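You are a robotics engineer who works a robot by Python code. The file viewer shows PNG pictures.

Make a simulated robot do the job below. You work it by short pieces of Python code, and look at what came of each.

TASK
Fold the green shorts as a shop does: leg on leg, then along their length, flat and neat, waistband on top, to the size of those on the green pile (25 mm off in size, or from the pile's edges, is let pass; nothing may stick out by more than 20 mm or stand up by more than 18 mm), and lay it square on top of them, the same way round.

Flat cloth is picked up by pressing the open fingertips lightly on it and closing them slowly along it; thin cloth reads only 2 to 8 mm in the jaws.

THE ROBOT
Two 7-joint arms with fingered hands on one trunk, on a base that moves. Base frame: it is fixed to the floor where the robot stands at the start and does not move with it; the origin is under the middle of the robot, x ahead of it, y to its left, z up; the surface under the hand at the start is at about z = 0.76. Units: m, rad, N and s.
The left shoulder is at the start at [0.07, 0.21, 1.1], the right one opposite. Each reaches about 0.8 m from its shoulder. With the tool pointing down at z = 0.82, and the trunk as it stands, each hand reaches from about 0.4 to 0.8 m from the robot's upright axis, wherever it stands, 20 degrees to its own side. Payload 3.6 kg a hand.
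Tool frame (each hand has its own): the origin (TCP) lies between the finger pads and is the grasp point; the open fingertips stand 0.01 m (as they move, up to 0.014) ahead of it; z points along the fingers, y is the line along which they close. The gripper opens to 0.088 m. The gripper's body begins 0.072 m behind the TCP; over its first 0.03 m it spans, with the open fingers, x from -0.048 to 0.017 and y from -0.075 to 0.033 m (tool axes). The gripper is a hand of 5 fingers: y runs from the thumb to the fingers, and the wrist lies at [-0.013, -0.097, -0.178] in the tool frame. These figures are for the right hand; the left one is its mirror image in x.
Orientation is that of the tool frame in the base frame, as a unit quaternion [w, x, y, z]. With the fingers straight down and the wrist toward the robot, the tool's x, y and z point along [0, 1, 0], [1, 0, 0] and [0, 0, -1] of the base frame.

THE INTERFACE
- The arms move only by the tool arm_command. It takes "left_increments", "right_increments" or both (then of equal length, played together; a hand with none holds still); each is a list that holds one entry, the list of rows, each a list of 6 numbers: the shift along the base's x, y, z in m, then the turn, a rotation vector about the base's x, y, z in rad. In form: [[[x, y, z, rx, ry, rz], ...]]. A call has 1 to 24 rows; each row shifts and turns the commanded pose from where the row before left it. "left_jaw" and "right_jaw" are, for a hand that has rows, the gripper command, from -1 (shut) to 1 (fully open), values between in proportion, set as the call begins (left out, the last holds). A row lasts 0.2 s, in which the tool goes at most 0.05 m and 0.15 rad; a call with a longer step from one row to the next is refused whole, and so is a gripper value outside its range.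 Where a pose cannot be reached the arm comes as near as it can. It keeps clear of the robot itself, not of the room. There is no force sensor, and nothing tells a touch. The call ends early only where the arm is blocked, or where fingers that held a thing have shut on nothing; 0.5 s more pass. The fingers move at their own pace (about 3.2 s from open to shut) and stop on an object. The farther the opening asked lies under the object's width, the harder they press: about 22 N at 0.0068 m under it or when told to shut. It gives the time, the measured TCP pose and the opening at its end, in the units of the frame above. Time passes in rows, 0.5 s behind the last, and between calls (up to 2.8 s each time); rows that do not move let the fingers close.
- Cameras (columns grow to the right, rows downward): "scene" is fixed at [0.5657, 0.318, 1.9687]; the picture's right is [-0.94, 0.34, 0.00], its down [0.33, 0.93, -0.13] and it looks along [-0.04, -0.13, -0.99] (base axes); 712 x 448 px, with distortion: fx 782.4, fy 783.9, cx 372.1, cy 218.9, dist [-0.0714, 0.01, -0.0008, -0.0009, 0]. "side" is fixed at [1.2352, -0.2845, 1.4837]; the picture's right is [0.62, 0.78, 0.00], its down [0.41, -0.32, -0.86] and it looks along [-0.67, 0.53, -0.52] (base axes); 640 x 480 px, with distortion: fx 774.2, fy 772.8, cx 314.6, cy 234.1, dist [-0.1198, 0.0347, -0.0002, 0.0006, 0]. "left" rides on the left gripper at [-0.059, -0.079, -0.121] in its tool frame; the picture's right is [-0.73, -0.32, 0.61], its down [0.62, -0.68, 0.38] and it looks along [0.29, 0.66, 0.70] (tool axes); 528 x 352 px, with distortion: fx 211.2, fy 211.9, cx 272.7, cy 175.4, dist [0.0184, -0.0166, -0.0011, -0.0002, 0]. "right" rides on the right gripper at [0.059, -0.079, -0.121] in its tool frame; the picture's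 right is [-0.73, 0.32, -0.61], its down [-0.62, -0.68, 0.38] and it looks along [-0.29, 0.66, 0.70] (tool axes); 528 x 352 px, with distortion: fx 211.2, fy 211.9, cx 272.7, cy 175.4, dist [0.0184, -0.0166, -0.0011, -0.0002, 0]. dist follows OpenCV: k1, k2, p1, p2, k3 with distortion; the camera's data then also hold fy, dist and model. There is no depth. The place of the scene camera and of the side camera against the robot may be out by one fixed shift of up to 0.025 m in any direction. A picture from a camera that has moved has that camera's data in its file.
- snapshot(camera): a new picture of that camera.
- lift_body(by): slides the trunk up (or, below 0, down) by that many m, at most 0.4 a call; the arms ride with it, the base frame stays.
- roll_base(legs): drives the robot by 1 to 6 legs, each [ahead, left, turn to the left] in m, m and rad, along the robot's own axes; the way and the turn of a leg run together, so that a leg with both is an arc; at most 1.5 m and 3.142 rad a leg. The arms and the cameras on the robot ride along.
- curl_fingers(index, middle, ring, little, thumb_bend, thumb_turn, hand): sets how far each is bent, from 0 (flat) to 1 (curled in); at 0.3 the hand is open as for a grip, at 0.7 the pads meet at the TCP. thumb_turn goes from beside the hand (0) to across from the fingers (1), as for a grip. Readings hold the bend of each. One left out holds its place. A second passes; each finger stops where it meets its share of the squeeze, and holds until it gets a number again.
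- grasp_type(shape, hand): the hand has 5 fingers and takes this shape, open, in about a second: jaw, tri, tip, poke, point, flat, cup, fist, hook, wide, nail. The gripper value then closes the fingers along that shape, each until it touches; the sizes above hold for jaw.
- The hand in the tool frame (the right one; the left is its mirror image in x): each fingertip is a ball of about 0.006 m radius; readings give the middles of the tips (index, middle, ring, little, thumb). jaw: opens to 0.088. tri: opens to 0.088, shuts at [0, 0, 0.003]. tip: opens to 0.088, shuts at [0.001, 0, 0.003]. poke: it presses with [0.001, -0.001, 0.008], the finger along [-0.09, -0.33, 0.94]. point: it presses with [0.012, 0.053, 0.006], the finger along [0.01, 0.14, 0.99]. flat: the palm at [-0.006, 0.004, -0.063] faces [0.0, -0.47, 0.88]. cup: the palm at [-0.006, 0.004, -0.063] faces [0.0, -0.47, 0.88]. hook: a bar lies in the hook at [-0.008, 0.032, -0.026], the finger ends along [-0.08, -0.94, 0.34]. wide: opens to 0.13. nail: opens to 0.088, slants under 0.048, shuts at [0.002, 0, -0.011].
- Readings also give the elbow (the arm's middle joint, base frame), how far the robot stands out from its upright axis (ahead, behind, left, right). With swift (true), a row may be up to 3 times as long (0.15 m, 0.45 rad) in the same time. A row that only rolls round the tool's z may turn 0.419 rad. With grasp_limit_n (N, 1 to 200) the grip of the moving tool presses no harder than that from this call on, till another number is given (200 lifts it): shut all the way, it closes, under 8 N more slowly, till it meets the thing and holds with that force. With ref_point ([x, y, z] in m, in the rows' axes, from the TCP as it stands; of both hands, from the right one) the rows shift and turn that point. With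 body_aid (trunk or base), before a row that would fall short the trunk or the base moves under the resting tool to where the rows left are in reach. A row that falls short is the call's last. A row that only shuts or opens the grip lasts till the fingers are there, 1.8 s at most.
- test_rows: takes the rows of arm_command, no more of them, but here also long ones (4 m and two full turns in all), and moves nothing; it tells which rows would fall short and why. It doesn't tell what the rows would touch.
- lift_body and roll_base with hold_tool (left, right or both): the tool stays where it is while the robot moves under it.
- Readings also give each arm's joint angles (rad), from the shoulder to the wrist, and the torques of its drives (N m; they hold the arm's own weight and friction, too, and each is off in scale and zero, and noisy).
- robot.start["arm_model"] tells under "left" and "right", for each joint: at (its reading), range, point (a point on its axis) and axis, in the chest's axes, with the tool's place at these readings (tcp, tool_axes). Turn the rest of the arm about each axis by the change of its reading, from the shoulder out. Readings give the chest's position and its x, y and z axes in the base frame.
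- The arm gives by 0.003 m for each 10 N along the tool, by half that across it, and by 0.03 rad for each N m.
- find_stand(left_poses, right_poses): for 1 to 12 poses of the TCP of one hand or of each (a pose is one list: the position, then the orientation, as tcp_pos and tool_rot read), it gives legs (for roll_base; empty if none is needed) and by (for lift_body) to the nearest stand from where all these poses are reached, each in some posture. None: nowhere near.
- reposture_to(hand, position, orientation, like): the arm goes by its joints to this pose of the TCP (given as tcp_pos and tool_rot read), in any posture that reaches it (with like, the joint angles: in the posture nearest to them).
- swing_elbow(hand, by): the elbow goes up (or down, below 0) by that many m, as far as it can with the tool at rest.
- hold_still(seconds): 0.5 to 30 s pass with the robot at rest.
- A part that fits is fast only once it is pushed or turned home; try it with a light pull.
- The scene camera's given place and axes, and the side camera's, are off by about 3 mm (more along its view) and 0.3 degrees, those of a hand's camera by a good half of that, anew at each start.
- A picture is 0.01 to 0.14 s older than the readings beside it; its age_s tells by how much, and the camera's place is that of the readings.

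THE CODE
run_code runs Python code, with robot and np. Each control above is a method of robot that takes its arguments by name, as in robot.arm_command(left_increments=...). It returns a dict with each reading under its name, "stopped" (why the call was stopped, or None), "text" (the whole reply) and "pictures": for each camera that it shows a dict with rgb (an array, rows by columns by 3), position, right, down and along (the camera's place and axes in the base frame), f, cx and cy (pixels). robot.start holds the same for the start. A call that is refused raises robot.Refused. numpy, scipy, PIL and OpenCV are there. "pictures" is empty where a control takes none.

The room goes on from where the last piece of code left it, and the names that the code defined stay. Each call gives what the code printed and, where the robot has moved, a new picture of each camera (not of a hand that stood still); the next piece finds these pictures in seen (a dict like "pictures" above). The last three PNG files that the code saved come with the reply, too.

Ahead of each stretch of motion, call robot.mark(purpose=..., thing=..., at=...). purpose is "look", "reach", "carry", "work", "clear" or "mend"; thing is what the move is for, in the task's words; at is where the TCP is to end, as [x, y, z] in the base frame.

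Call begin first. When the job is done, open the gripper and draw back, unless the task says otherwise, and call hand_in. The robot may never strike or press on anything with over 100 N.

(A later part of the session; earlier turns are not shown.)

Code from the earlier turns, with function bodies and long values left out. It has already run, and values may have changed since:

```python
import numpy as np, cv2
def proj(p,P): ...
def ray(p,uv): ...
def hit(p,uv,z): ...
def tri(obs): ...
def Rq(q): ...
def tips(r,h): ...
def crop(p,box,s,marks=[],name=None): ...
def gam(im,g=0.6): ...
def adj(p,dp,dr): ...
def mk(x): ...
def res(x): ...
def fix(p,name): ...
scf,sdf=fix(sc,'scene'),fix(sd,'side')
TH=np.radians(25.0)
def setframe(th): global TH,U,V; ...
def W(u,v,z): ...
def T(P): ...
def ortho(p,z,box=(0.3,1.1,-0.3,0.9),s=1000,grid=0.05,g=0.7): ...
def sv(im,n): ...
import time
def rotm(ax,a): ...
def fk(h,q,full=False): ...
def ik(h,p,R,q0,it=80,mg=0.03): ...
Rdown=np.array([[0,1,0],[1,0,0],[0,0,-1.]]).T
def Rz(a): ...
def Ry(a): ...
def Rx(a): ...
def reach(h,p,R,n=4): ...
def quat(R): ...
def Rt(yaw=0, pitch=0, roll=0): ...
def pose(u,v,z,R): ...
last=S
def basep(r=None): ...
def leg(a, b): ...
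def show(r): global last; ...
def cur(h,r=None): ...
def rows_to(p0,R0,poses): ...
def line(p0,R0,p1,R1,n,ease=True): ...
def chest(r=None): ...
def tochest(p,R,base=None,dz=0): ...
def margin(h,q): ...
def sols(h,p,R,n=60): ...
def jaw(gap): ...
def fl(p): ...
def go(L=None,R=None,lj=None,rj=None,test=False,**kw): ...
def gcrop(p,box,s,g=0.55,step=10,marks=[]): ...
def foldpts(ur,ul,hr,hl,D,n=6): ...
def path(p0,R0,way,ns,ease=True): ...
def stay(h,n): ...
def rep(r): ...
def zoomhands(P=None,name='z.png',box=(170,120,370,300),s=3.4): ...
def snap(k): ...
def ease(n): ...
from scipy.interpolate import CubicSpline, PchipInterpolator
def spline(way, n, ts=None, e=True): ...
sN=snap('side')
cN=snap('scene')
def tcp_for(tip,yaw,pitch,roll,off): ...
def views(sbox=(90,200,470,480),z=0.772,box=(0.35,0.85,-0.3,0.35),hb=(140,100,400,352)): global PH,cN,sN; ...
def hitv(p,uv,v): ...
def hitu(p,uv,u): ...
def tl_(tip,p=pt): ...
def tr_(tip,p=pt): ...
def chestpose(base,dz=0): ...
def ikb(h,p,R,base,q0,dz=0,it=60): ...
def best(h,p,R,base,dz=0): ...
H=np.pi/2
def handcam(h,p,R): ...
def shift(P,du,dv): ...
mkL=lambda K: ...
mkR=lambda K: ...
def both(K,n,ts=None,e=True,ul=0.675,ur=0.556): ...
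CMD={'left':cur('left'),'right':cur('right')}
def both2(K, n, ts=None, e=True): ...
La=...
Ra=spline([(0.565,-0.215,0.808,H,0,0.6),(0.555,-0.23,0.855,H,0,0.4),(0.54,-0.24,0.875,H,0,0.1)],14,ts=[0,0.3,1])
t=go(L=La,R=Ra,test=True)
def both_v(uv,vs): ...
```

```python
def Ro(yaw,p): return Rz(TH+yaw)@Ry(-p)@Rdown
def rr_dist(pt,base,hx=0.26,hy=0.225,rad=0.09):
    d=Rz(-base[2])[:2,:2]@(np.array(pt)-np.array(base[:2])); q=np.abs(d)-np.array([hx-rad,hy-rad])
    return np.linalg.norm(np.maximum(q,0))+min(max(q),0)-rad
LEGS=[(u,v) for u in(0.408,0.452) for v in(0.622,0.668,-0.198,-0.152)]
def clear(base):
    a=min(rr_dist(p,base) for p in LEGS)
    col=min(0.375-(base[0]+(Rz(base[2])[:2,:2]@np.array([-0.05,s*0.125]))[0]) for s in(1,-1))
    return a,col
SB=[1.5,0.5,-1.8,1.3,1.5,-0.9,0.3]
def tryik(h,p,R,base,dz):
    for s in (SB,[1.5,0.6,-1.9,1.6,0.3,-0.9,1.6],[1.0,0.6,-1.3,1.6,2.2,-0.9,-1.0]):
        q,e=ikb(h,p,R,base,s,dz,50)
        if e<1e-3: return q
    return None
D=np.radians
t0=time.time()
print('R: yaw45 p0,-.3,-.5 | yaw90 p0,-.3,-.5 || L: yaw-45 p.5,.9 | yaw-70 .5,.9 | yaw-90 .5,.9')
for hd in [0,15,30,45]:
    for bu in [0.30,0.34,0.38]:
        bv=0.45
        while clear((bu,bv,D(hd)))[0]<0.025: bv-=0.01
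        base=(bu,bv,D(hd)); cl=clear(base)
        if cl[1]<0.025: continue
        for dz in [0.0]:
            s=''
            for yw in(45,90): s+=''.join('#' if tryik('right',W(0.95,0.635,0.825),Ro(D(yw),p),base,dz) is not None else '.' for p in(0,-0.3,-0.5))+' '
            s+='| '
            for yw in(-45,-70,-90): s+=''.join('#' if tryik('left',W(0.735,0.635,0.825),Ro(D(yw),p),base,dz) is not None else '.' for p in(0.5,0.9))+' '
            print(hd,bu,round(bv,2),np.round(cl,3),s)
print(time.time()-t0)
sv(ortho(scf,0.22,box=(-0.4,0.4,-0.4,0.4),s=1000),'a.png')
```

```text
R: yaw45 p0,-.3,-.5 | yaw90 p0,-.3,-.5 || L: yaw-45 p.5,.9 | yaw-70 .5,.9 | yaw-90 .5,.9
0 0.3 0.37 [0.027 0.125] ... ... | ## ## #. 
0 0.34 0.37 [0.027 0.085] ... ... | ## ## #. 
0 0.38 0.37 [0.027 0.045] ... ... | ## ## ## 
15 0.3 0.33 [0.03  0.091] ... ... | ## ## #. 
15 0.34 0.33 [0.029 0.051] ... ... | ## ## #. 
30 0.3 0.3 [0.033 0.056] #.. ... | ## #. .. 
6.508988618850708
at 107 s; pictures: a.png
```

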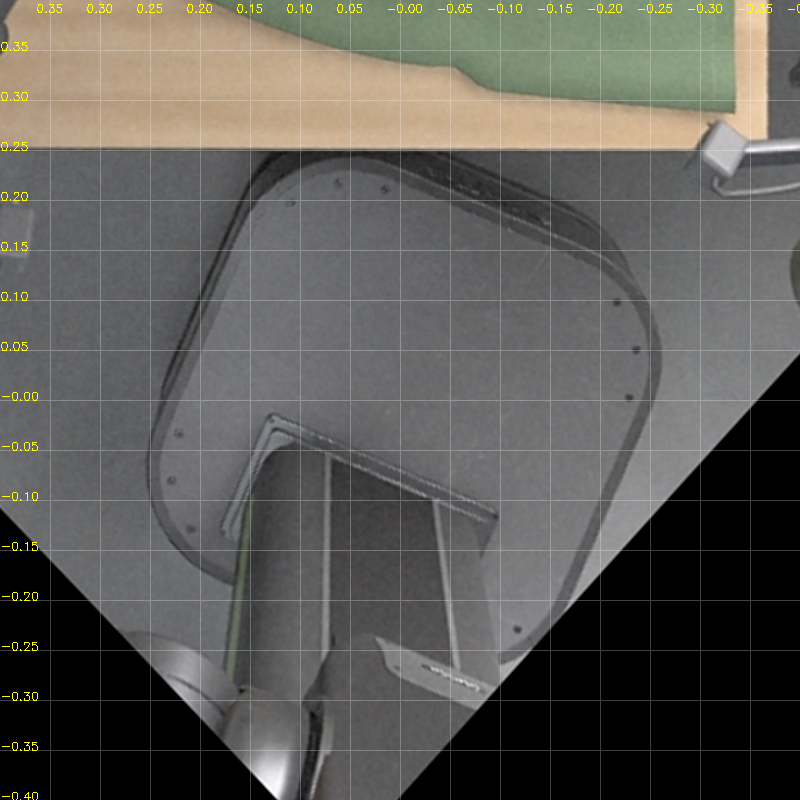

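```python
def clear(base):
    a=min(rr_dist(p,base,0.232,0.228,0.11) for p in LEGS)
    cs=[np.array(base[:2])+Rz(base[2])[:2,:2]@np.array([x,s*0.115]) for s in(1,0,-1) for x in(-0.07,-0.2)]
    col=min(max(0.375-c[0],c[1]-0.70) for c in cs)
    return a,col
def quick(h,p,R,base,dz):
    c,C=chestpose(base,dz); sh=c+C@np.array([0.068,0.21 if h=='left' else -0.21,0]); w=p+R@np.array([0.013 if h=='left' else -0.013,-0.12,-0.2])
    if np.linalg.norm(w-sh)>0.66: return None
    return tryik(h,p,R,base,dz)
def row(h,p,opts,base,dz): return ' '.join(''.join('#' if quick(h,W(*p),Ro(D(yw),pp),base,dz) is not None else '.' for pp in ps) for yw,ps in opts)
optA=[(45,(0,-0.3,-0.5)),(90,(0,-0.3,-0.5)),(0,(0.3,0.7)),(-45,(0,0.4,0.8)),(-90,(0,0.4,0.8))]
optN=[(90,(0,-0.4)),(0,(0.4,0.8)),(-45,(0,0.4,0.8)),(-90,(0,0.4,0.8))]
print('far: 45(0,-.3,-.5) 90(0,-.3,-.5) 0(.3,.7) -45(0,.4,.8) -90(0,.4,.8) | near: 90(0,-.4) 0(.4,.8) -45 -90')
bases=[]
for hd in [-30,-15,0,15,30,45,60]:
    bu=0.45
    while clear((bu,0.3,D(hd)))[1]<0.025: bu-=0.005
    bv=0.5
    while clear((bu,bv,D(hd)))[0]<0.02: bv-=0.005
    bases.append((bu,bv,D(hd)))
bases+=[(0.15,0.6,0),(0.15,0.75,0),(0.15,0.6,D(25)),(0.25,0.88,0),(0.35,0.92,0),(0.45,0.92,0),(0.3,0.95,D(-25))]
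for base in bases:
    print(np.round([base[0],base[1],np.degrees(base[2])],2),np.round(clear(base),3))
    print('   Rfar',row('right',(0.94,0.635,0.825),optA,base,0),'| Lnear',row('left',(0.74,0.635,0.825),optN,base,0))
    print('   Lfar',row('left',(0.94,0.635,0.825),optA,base,0),'| Rnear',row('right',(0.74,0.635,0.825),optN,base,0))
```

```text
far: 45(0,-.3,-.5) 90(0,-.3,-.5) 0(.3,.7) -45(0,.4,.8) -90(0,.4,.8) | near: 90(0,-.4) 0(.4,.8) -45 -90
[  0.35   0.36 -30.  ] [0.024 0.028]
   Rfar ... ... .. ... ... | Lnear .. .. ### ##.
   Lfar ### ..# ## ### ##. | Rnear .. .. ... ...
[  0.38   0.37 -15.  ] [0.021 0.028]
   Rfar ... ... .. ... ... | Lnear .. .. .## ###
   Lfar ### .## ## ### ##. | Rnear .. .. ... ...
[0.42 0.37 0.  ] [0.024 0.025]
   Rfar ... ... .. ... ... | Lnear .. .. .## ###
   Lfar ### .## ## ### ##. | Rnear #. .. ... ...
[ 0.38  0.34 15.  ] [0.023 0.028]
   Rfar #.. #.. #. ... ... | Lnear .# .# ### ##.
   Lfar ### ### ## ### #.. | Rnear ## .. ... ...
[ 0.35  0.32 30.  ] [0.024 0.028]
   Rfar ##. #.. ## ... ... | Lnear ## ## ### ##.
   Lfar #.. ... ## .#. ... | Rnear ## .. ... ...
[ 0.31  0.35 45.  ] [0.023 0.028]
   Rfar ### ### ## ... ... | Lnear .# ## ### #..
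   Lfar ... ... .# ... ... | Rnear ## .# ... ...
[ 0.28  0.4  60.  ] [0.022 0.025]
   Rfar ### ### ## ... ... | Lnear .. ## .## ...
   Lfar ... ... .. ... ... | Rnear ## .# ... ...
[0.15 0.6  0.  ] [0.026 0.295]
   Rfar ... ... .. ... ... | Lnear .# ## ### ###
   Lfar ... ... .# ... ... | Rnear ## ## #.. ...
[0.15 0.75 0.  ] [0.026 0.295]
   Rfar ... ... ## ... ... | Lnear .. ## ### ###
   Lfar ... ... .. ... ... | Rnear ## ## #.# ...
[ 0.15  0.6  25.  ] [0.011 0.24 ]
   Rfar #.. ... ## ... ... | Lnear .. ## ### ...
   Lfar ... ... .. ... ... | Rnear ## ## #.. ...
[0.25 0.88 0.  ] [-0.009  0.195]
   Rfar #.. ... ## ### ... | Lnear .. .. ### ###
   Lfar ... ... .. ... ... | Rnear ## ## ### ...
[0.35 0.92 0.  ] [0.024 0.105]
   Rfar ### ### ## ### ... | Lnear .. .. ### ###
   Lfar ... ... .. ..# ... | Rnear ## .# ..# ...
[0.45 0.92 0.  ] [0.024 0.105]
   Rfar ### ### ## ### ... | Lnear .. .. .## ###
   Lfar ... ... .. .## .## | Rnear ## .. ... ...
[  0.3    0.95 -25.  ] [0.022 0.187]
   Rfar ... ... ## ### ... | Lnear .. .. ### ###
   Lfar ... ... ## ### ... | Rnear ## ## ### #..
at 107 s; pictures: none, as the robot has not moved
```

```python
def emu(P,base,dz=0):
    b=basep(); out=[]
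    Rr=Rz(b[2]-base[2]); o=W(base[0],base[1],dz); n=W(b[0],b[1],0)
    for p,R in P: out.append((n+Rr@(p-o),Rr@R))
    return out
def PO(u,v,z,yaw,p): return (W(u,v,z),Ro(D(yaw),p))
def tst(L,R):
    a={}
    if L is not None: a['left_increments']=[rows_to(*CMD['left'],L)]
    if R is not None: a['right_increments']=[rows_to(*CMD['right'],R)]
    try: t=robot.test_rows(**a)
    except robot.Refused as e: return 'refused '+str(e)
    return '\n'.join(l[:230] for l in t['text'].split('\n') if 'fingertips' not in l)
YR,YL=70,-68
for pb in [(0.08,0.0,D(15)),(0.05,-0.05,D(20)),(0.1,0.08,0),(0.06,-0.08,D(30))]:
    L=emu([PO(0.47,0.07,0.86,YL,0.2),PO(0.47,0.05,0.775,YL,0.2),PO(0.47,0.05,0.775,YL,0.55),PO(0.47,0.0,0.9,YL,0.7),PO(0.47,-0.12,1.06,YL,0.5)],pb)
    R=emu([PO(0.68,0.03,0.86,YR,-0.2),PO(0.68,0.05,0.775,YR,-0.2),PO(0.68,0.05,0.775,YR,-0.5),PO(0.68,0.0,0.9,YR,-0.5),PO(0.68,-0.12,1.06,YR,-0.3)],pb)
    print(np.round(pb,2),np.round(clear(pb),3),tst(L,R))
for fb,dz in [((0.33,0.335,D(38)),0),((0.33,0.335,D(38)),0.1),((0.31,0.35,D(45)),0.05)]:
    L=emu([PO(0.74,0.55,0.95,YL,0.4),PO(0.74,0.44,1.09,YL,0.4),PO(0.74,0.54,0.96,YL,0.55),PO(0.74,0.64,0.83,YL,0.7),PO(0.73,0.68,0.83,YL,0.7)],fb,dz)
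    R=emu([PO(0.95,0.5,0.95,YR,-0.2),PO(0.95,0.44,1.09,YR,-0.2),PO(0.95,0.54,0.96,YR,-0.35),PO(0.95,0.64,0.83,YR,-0.45),PO(0.95,0.67,0.85,YR,-0.2)],fb,dz)
    print(np.round(fb,2),dz,np.round(clear(fb),3),tst(L,R))
```

```text
[0.08 0.   0.26] [0.083 0.333] every row is in reach
[ 0.05 -0.05  0.35] [0.096 0.351] every row is in reach
[0.1  0.08 0.  ] [0.108 0.345] every row is in reach
[ 0.06 -0.08  0.52] [0.076 0.318] every row is in reach
[0.33 0.34 0.66] 0 [0.021 0.029] right hand would fall short: row 4 (row 4: the arm is stretched; short by 0.012 m and 0.017 rad; another posture of the arm reaches the last pose; with body_aid the robot looks for a place from which the rows are in reach)
[0.33 0.34 0.66] 0.1 [0.021 0.029] left hand would fall short: row 5 (row 5: joint 5, 6 at its end (1 is at the shoulder); short by 0.011 m and 0.0 rad; the last pose is in reach with the trunk moved by -0.1 m; with body_aid the robot looks for a place from which t
right hand would fall short: row 4, 5 (row 4: the arm is stretched; short by 0.039 m and 0.017 rad; another posture of the arm reaches the last pose; with body_aid the robot looks for a place from which the rows are in reach)
[0.31 0.35 0.79] 0.05 [0.03  0.033] left hand would fall short: row 5 (row 5: joint 5, 6 at its end (1 is at the shoulder); short by 0.028 m and 0.0 rad; the last pose is in reach with the trunk moved by -0.05 m; with body_aid the robot looks for a place from which
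at 107 s; pictures: scene, side
```

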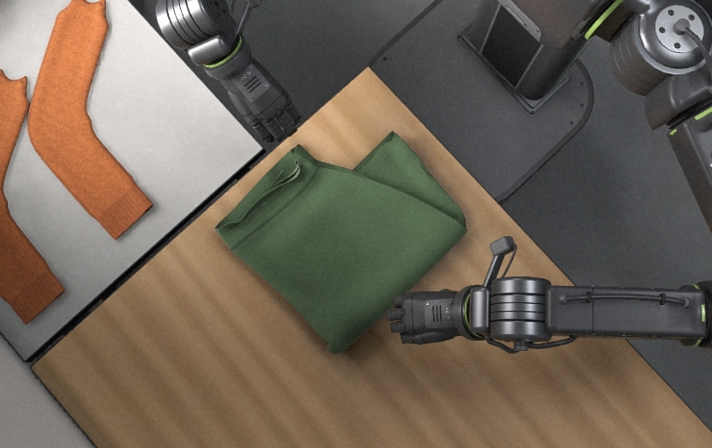

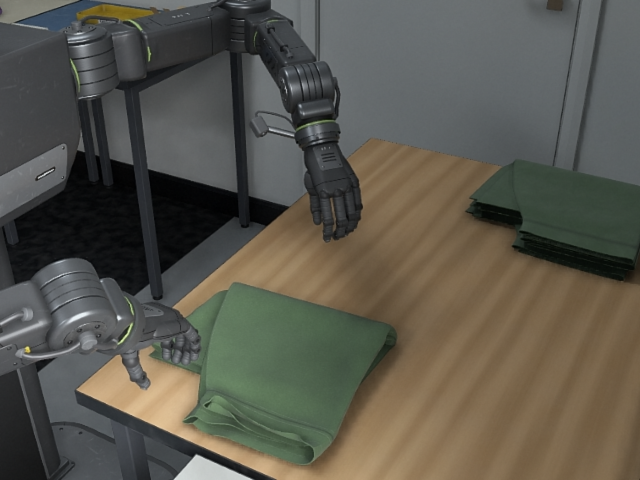

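```python
def spl(way,n,ts=None,e=True):
    # rows of (u,v,z,yaw_deg,own pitch)
    way=np.array(way,float); ts=np.linspace(0,1,len(way)) if ts is None else np.array(ts,float)
    f=PchipInterpolator(ts,way,axis=0); s=ease(n) if e else np.arange(1,n+1)/n
    return [PO(*x) for x in f(s)]
def tipw(tip,yaw,p,off): return tuple(T(W(*tip)-Ro(D(yaw),p)@np.array(off)))+(yaw,p)
o6=(-0.009,0.036,0.003)
Rw=[(0.54,-0.24,0.875,90,0.1)]+[tipw(x,90,-0.3,o6) for x in [(0.572,-0.148,0.82),(0.574,-0.152,0.786),(0.576,-0.186,0.780),(0.63,-0.187,0.779),(0.70,-0.181,0.780)]]+[tipw((0.705,-0.17,0.835),85,-0.25,o6)]
Ra=spl(Rw,22,ts=[0,0.25,0.38,0.52,0.68,0.86,1],e=False)
print(tst(None,Ra))
robot.mark(purpose='work',thing='green shorts, smoothing the waistband',at=fl(Ra[-1][0]))
r=go(R=Ra,rj=jaw(0.06)); rep(r)
views(sbox=(130,260,420,480),z=0.785,box=(0.35,0.8,-0.3,0.25),hb=(100,0,528,352))
```

```text
every row is in reach
stopped None clock 111.6 base [ 0.1166 -0.1462  0.0031] chest z 1.0994
left [0.5805 0.0988 0.9006] z-axis [ 0.  0. -1.] y-axis [ 0.77 -0.64  0.  ] gap 0.0358 q [1.627, 1.332, -1.7, 2.121, 1.466, -0.853, 0.119] elb [0.28 0.35 1.1 ]
right [ 0.6921 -0.2033  0.8465] z-axis [-0.02 -0.25 -0.97] y-axis [ 0.08  0.96 -0.25] gap 0.0613 q [1.403, 0.394, -1.463, 1.218, 1.66, -1.25, -0.707] elb [ 0.48 -0.45  1.05]
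left [8.47, -0.58, 6.66, 0.14, 0.02, 0.36, 0.03] [[0.5956, 0.0798, 0.898], [0.6053, 0.0907, 0.8976], [0.614, 0.101, 0.9008], [0.6221, 0.1092, 0.9108], [0.5627, 0.1146, 0.8978]] [0.54, 0.54, 0.54, 0.54, 0.54, 1.0]
right [23.21, 0.73, 6.66, 2.5, 0.19, 0.17, -0.07] [[0.6896, -0.1697, 0.8332], [0.7038, -0.1706, 0.8342], [0.7191, -0.1697, 0.8372], [0.7302, -0.1701, 0.8477], [0.6899, -0.2402, 0.8533]] [0.43, 0.42, 0.43, 0.45, 0.42, 0.99]
at 112 s; pictures: scene, right, side, a.png, o_sc.png, z.png
```

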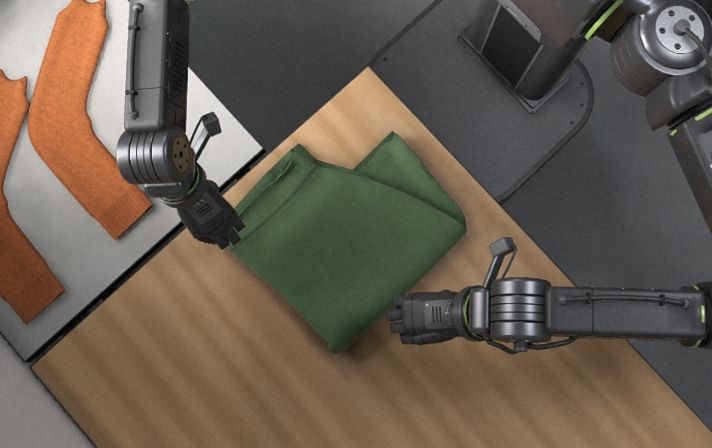

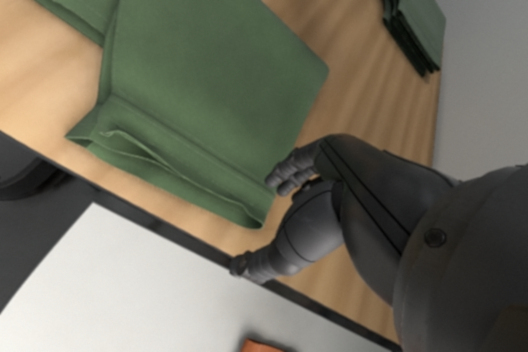

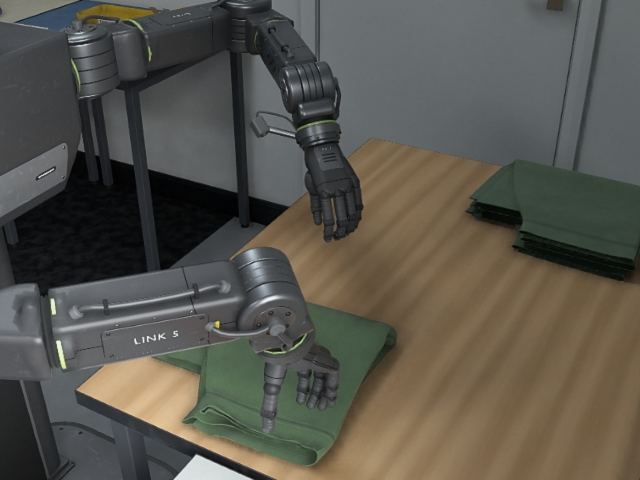

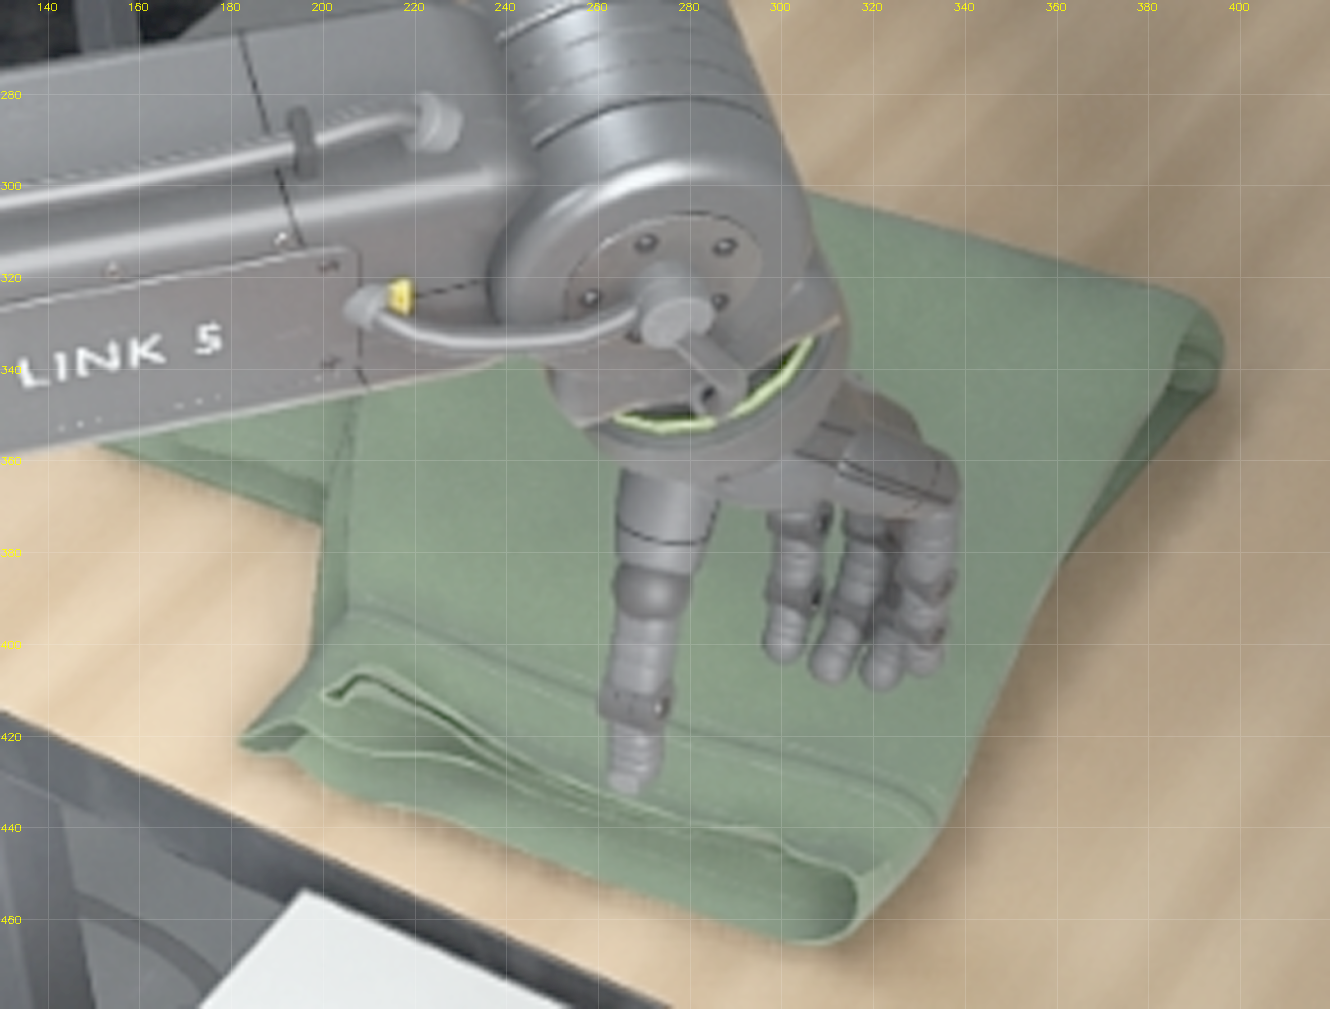

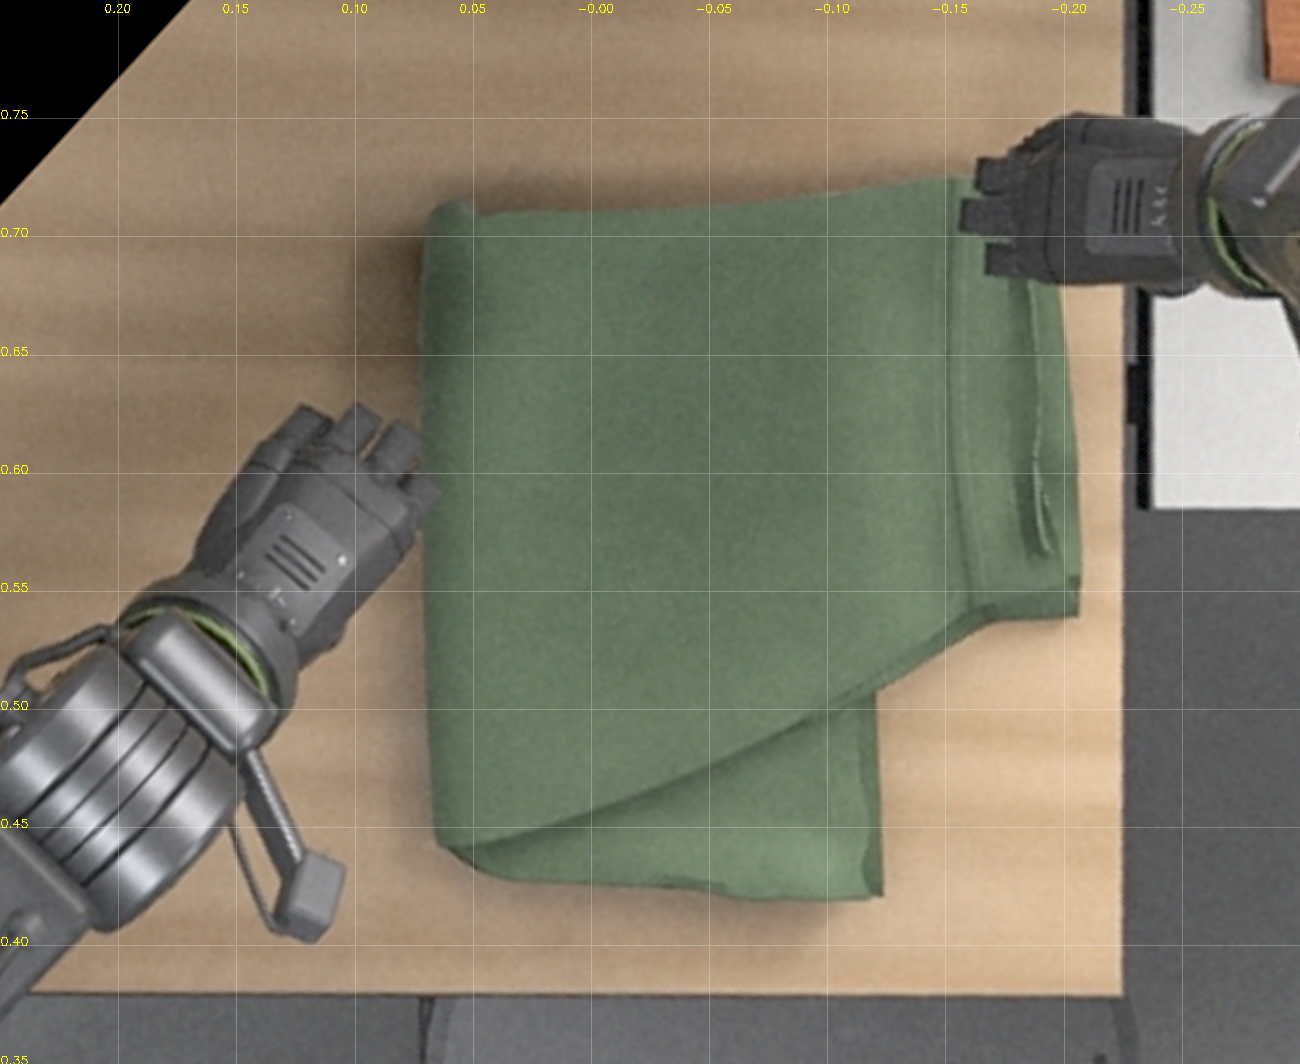

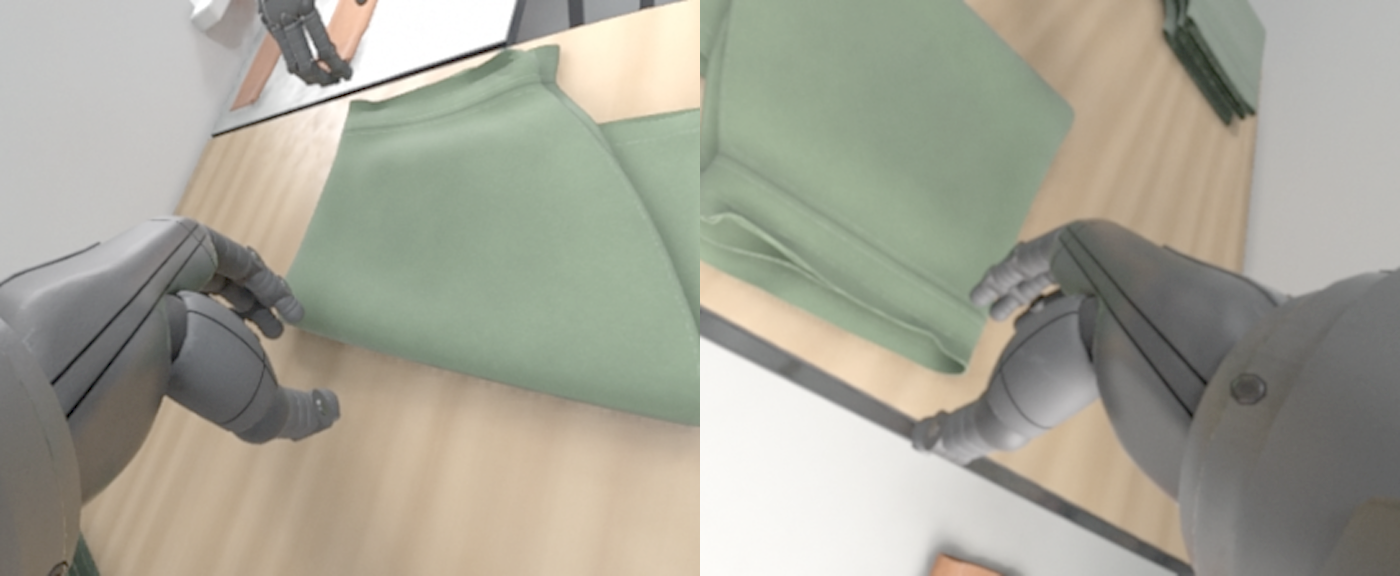

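```python
YR,YL=75,-72
robot.mark(purpose='reach',thing='folded shorts, at the fold',at=fl(W(0.478,0.044,0.777)))
La=spl([(0.58,0.10,0.90,-40,0),(0.49,0.055,0.85,YL,0.1)],8)
print(tst(La,None))
r=go(L=La,lj=jaw(0.06))
pb=(0.08,-0.02,D(15))
r=robot.roll_base(legs=[leg(basep(),pb)],hold_tool='left'); show(r)
CMD={'left':cur('left'),'right':cur('right')}
views(sbox=(130,200,450,440),z=0.785,box=(0.35,0.8,-0.3,0.25),hb=(100,0,528,352))
```

```text
every row is in reach
stopped None clock 114.0 base [ 0.1166 -0.1462  0.0031] chest z 1.0994
left [0.4897 0.0532 0.851 ] z-axis [ 0.03 -0.1  -0.99] y-axis [ 0.31 -0.94  0.1 ] gap 0.0599 q [1.445, 1.422, -1.738, 2.265, 1.782, -0.691, -0.62] elb [0.26 0.36 1.09]
right [ 0.6922 -0.2035  0.847 ] z-axis [-0.02 -0.25 -0.97] y-axis [ 0.08  0.96 -0.25] gap 0.0613 q [1.403, 0.393, -1.463, 1.215, 1.66, -1.251, -0.707] elb [ 0.48 -0.45  1.05]
stopped None clock 117.3 base [ 0.0812 -0.0236  0.2651] chest z 1.0964
left [0.489  0.0534 0.8514] z-axis [ 0.02 -0.09 -1.  ] y-axis [ 0.31 -0.94  0.1 ] gap 0.0599 q [1.536, 0.583, -1.778, 1.963, 1.593, -0.639, -0.199] elb [0.32 0.41 1.08]
right [0.6502 0.0722 0.847 ] z-axis [ 0.04 -0.25 -0.97] y-axis [-0.17  0.95 -0.25] gap 0.0613 q [1.408, 0.396, -1.461, 1.222, 1.662, -1.257, -0.702] elb [ 0.51 -0.22  1.05]
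at 117 s; pictures: scene, right, left, side, a.png, o_sc.png, z.png
```

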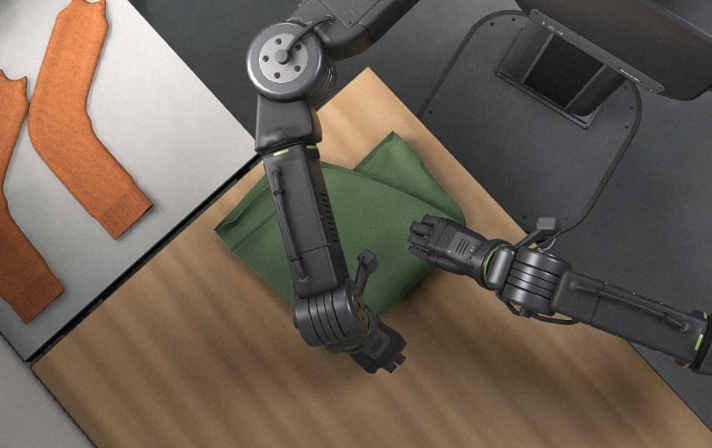

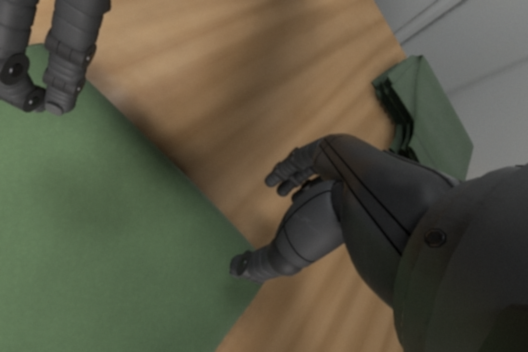

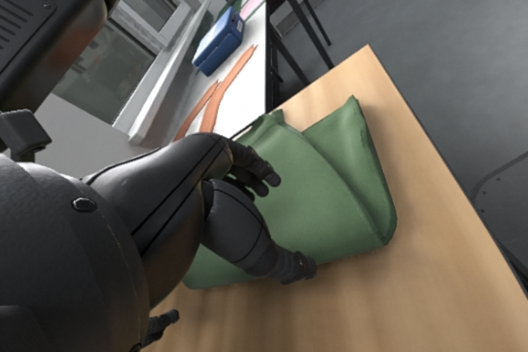

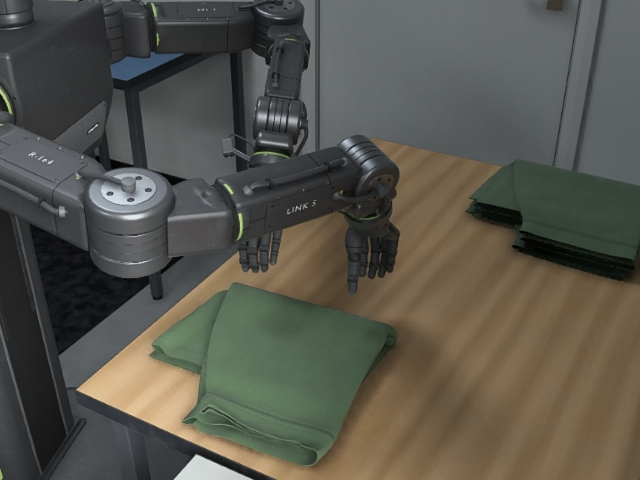

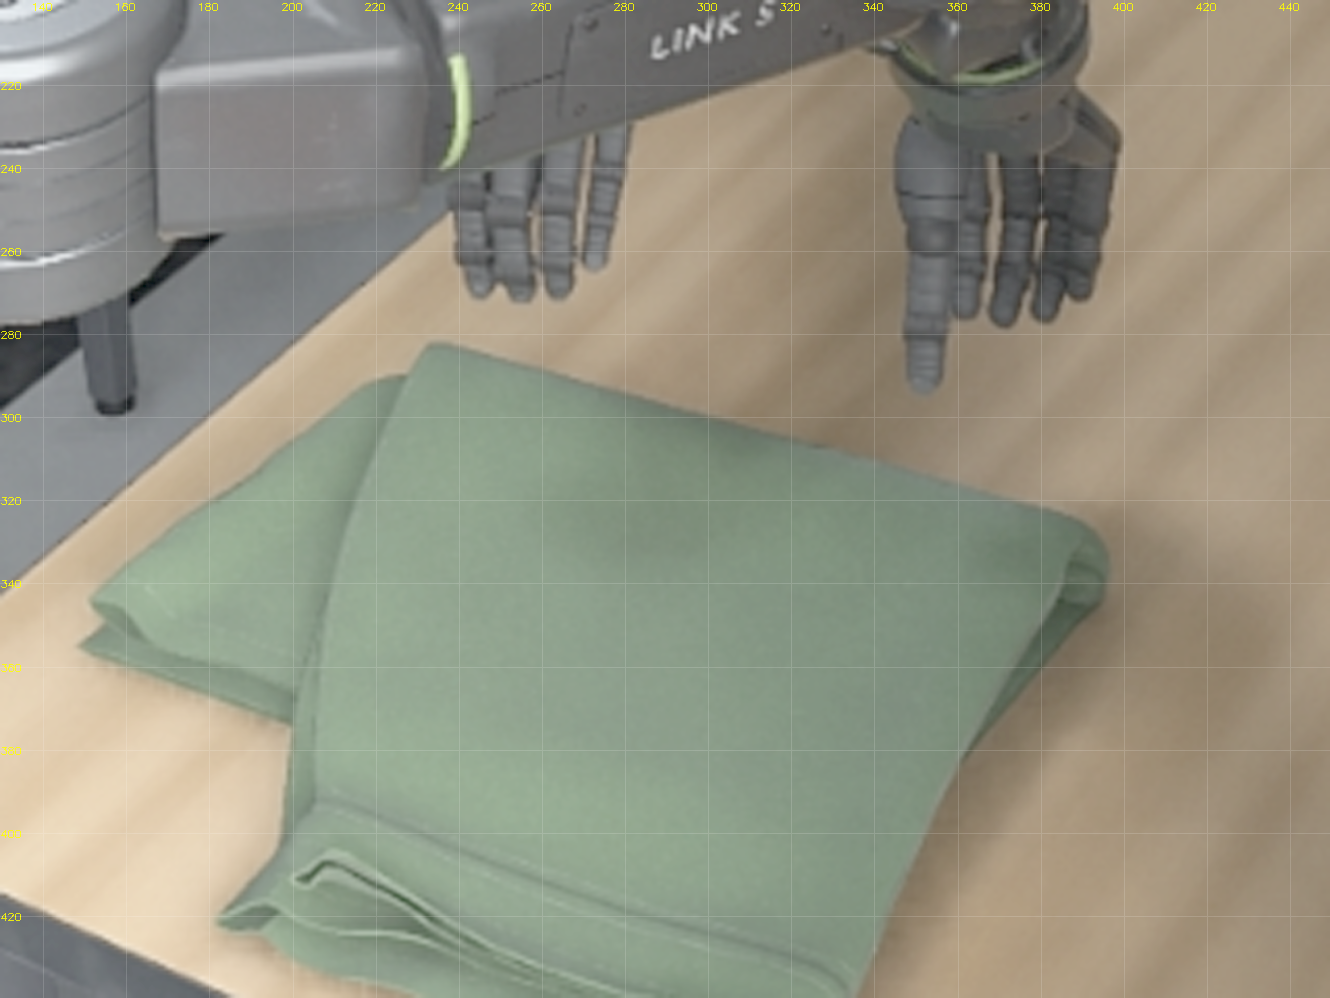

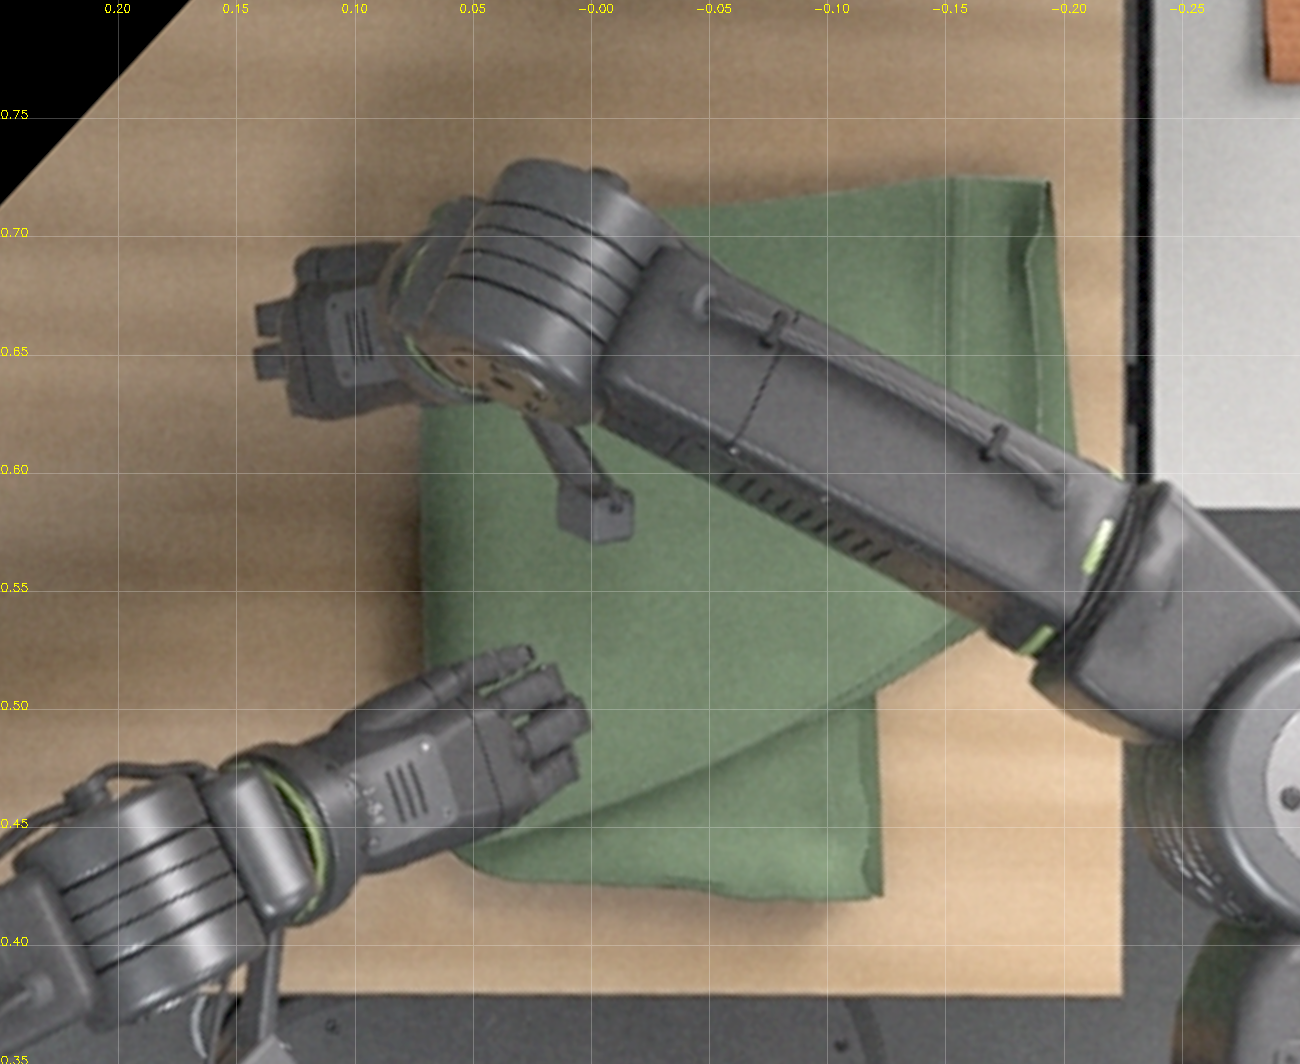

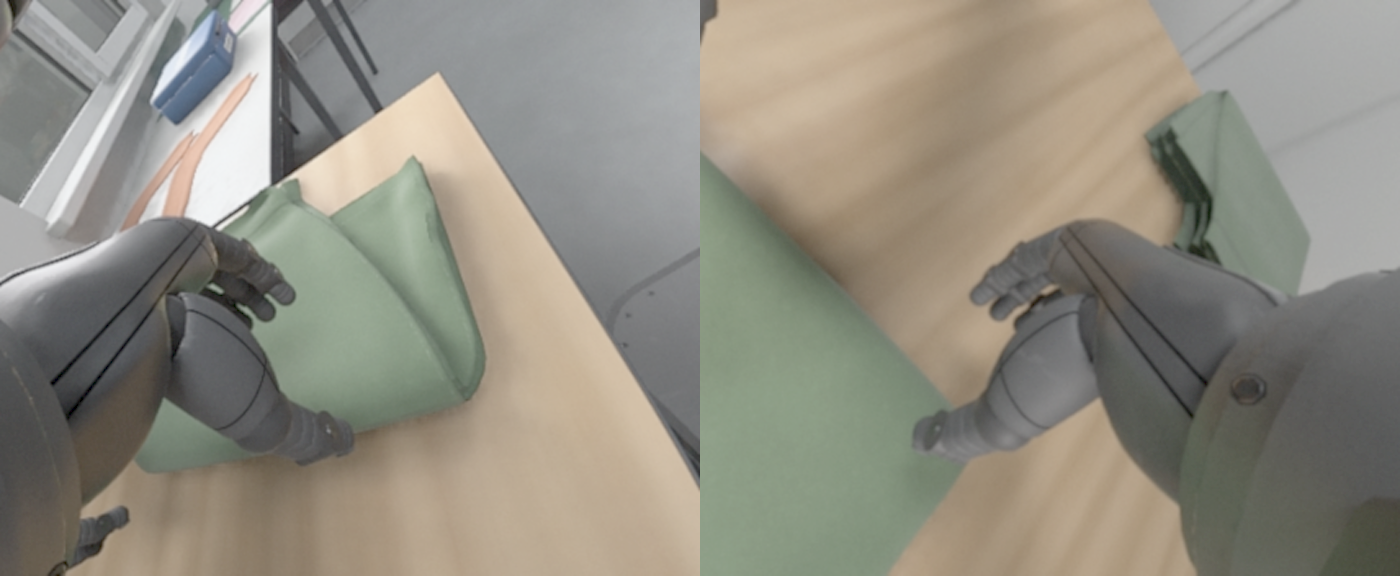

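```python
fb=(0.31,0.35,D(45))
def remap(P,b_from,b_to):
    Rr=Rz(b_to[2]-b_from[2]); return [(W(b_to[0],b_to[1],0)+Rr@(p-W(b_from[0],b_from[1],0)),Rr@R) for p,R in P]
for YR,YL in [(75,-72),(80,-78),(70,-65)]:
    L=[PO(0.478,0.044,0.7765,YL,0.2),PO(0.484,0.025,0.775,YL,0.5),PO(0.484,0.0,0.9,YL,0.6),PO(0.484,-0.1,1.08,YL,0.4)]
    R=[PO(0.672,0.051,0.775,YR,-0.2),PO(0.667,0.032,0.773,YR,-0.45),PO(0.667,0.0,0.9,YR,-0.45),PO(0.667,-0.1,1.08,YR,-0.2)]
    L+=emu([PO(0.754,0.43,1.10,YL,0.3),PO(0.754,0.53,0.96,YL,0.55),PO(0.754,0.625,0.825,YL,0.7),PO(0.74,0.67,0.825,YL,0.6)],fb)
    R+=emu([PO(0.937,0.43,1.10,YR,-0.2),PO(0.937,0.53,0.96,YR,-0.35),PO(0.937,0.625,0.825,YR,-0.5),PO(0.94,0.665,0.83,YR,-0.25)],fb)
    print(YR,YL,tst(L,R))
b=basep()
print([np.round(clear(b+(np.array(fb)-b)*s),3).tolist() for s in np.linspace(0,1,6)])
```

```text
75 -72 left hand would fall short: row 8 (row 8: joint 5, 6 at its end (1 is at the shoulder); short by 0.013 m and 0.017 rad; the last pose is in reach with the trunk moved by -0.05 m; with body_aid the robot looks for a place from whic
80 -78 left hand would fall short: row 7, 8 (row 7: joint 5, 6 at its end (1 is at the shoulder); short by 0.041 m and 0.035 rad; no clear posture reaches the last pose from here; it does with the base 0.1 m ahead and 0.0 to the left; it
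70 -65 every row is in reach
[[0.074, 0.331], [0.075, 0.272], [0.127, 0.212], [0.171, 0.152], [0.107, 0.093], [0.03, 0.033]]
at 117 s; pictures: scene, side
```

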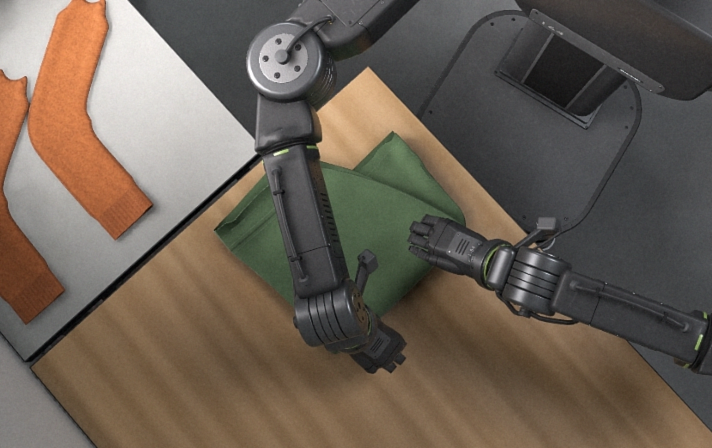

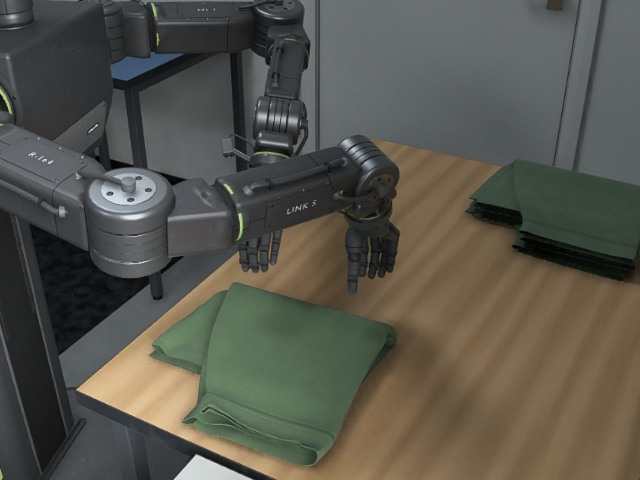

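```python
YR,YL=78,-65
pl=T(CMD['left'][0]); pr=T(CMD['right'][0])
La=spl([(pl[0],pl[1],pl[2],-72,0.1),(0.480,0.047,0.812,YL,0.2),(0.480,0.045,0.7768,YL,0.2)],9,ts=[0,0.55,1])
Ra=spl([(pr[0],pr[1],pr[2],100,-0.25),(0.671,0.053,0.815,YR+2,-0.2),(0.672,0.051,0.7752,YR,-0.2)],9,ts=[0,0.55,1])
robot.mark(purpose='reach',thing='folded shorts, at the fold',at=fl(Ra[-1][0]))
rep(last)
r=go(L=La,R=Ra); rep(r)
views(sbox=(130,200,450,440),z=0.785,box=(0.35,0.8,-0.3,0.25),hb=(150,80,450,352))
```

```text
left [12.5, -0.21, 6.58, 0.7, 0.02, 0.54, 0.07] [[0.4954, 0.0189, 0.8518], [0.509, 0.0224, 0.8518], [0.522, 0.0265, 0.8553], [0.5338, 0.0308, 0.8652], [0.4778, 0.0888, 0.8453]] [0.43, 0.43, 0.43, 0.44, 0.42, 0.99]
right [22.4, 0.63, 7.11, 2.22, 0.11, 0.17, -0.08] [[0.6392, 0.104, 0.8338], [0.6532, 0.1068, 0.8347], [0.6678, 0.1115, 0.8377], [0.6786, 0.114, 0.8482], [0.6576, 0.0359, 0.8538]] [0.43, 0.42, 0.43, 0.45, 0.42, 0.99]
stopped None clock 119.6 base [ 0.0813 -0.0236  0.2651] chest z 1.0972
left [0.4795 0.0453 0.778 ] z-axis [ 0.09 -0.18 -0.98] y-axis [ 0.41 -0.89  0.2 ] gap 0.0599 q [1.33, 0.602, -1.838, 1.967, 1.136, -0.443, 0.099] elb [0.3  0.41 1.03]
right [0.6716 0.0516 0.7769] z-axis [-0.04 -0.2  -0.98] y-axis [ 0.2   0.96 -0.2 ] gap 0.061 q [1.274, 0.464, -1.478, 1.225, 1.503, -1.025, -0.393] elb [ 0.5  -0.24  1.02]
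left [10.46, -0.02, 5.57, 1.57, 0.06, 0.42, -0.05] [[0.4897, 0.012, 0.7819], [0.5028, 0.017, 0.7821], [0.5151, 0.0228, 0.7857], [0.5258, 0.0293, 0.7957], [0.4647, 0.0784, 0.7682]] [0.43, 0.43, 0.43, 0.44, 0.42, 0.99]
right [19.05, 0.51, 5.49, 2.27, -0.12, 0.01, -0.13] [[0.6736, 0.0852, 0.7662], [0.6872, 0.0838, 0.7666], [0.7026, 0.0821, 0.7695], [0.7135, 0.0798, 0.78], [0.665, 0.0149, 0.7817]] [0.43, 0.43, 0.43, 0.45, 0.42, 0.99]
at 120 s; pictures: scene, right, left, side, a.png, o_sc.png, z.png
```

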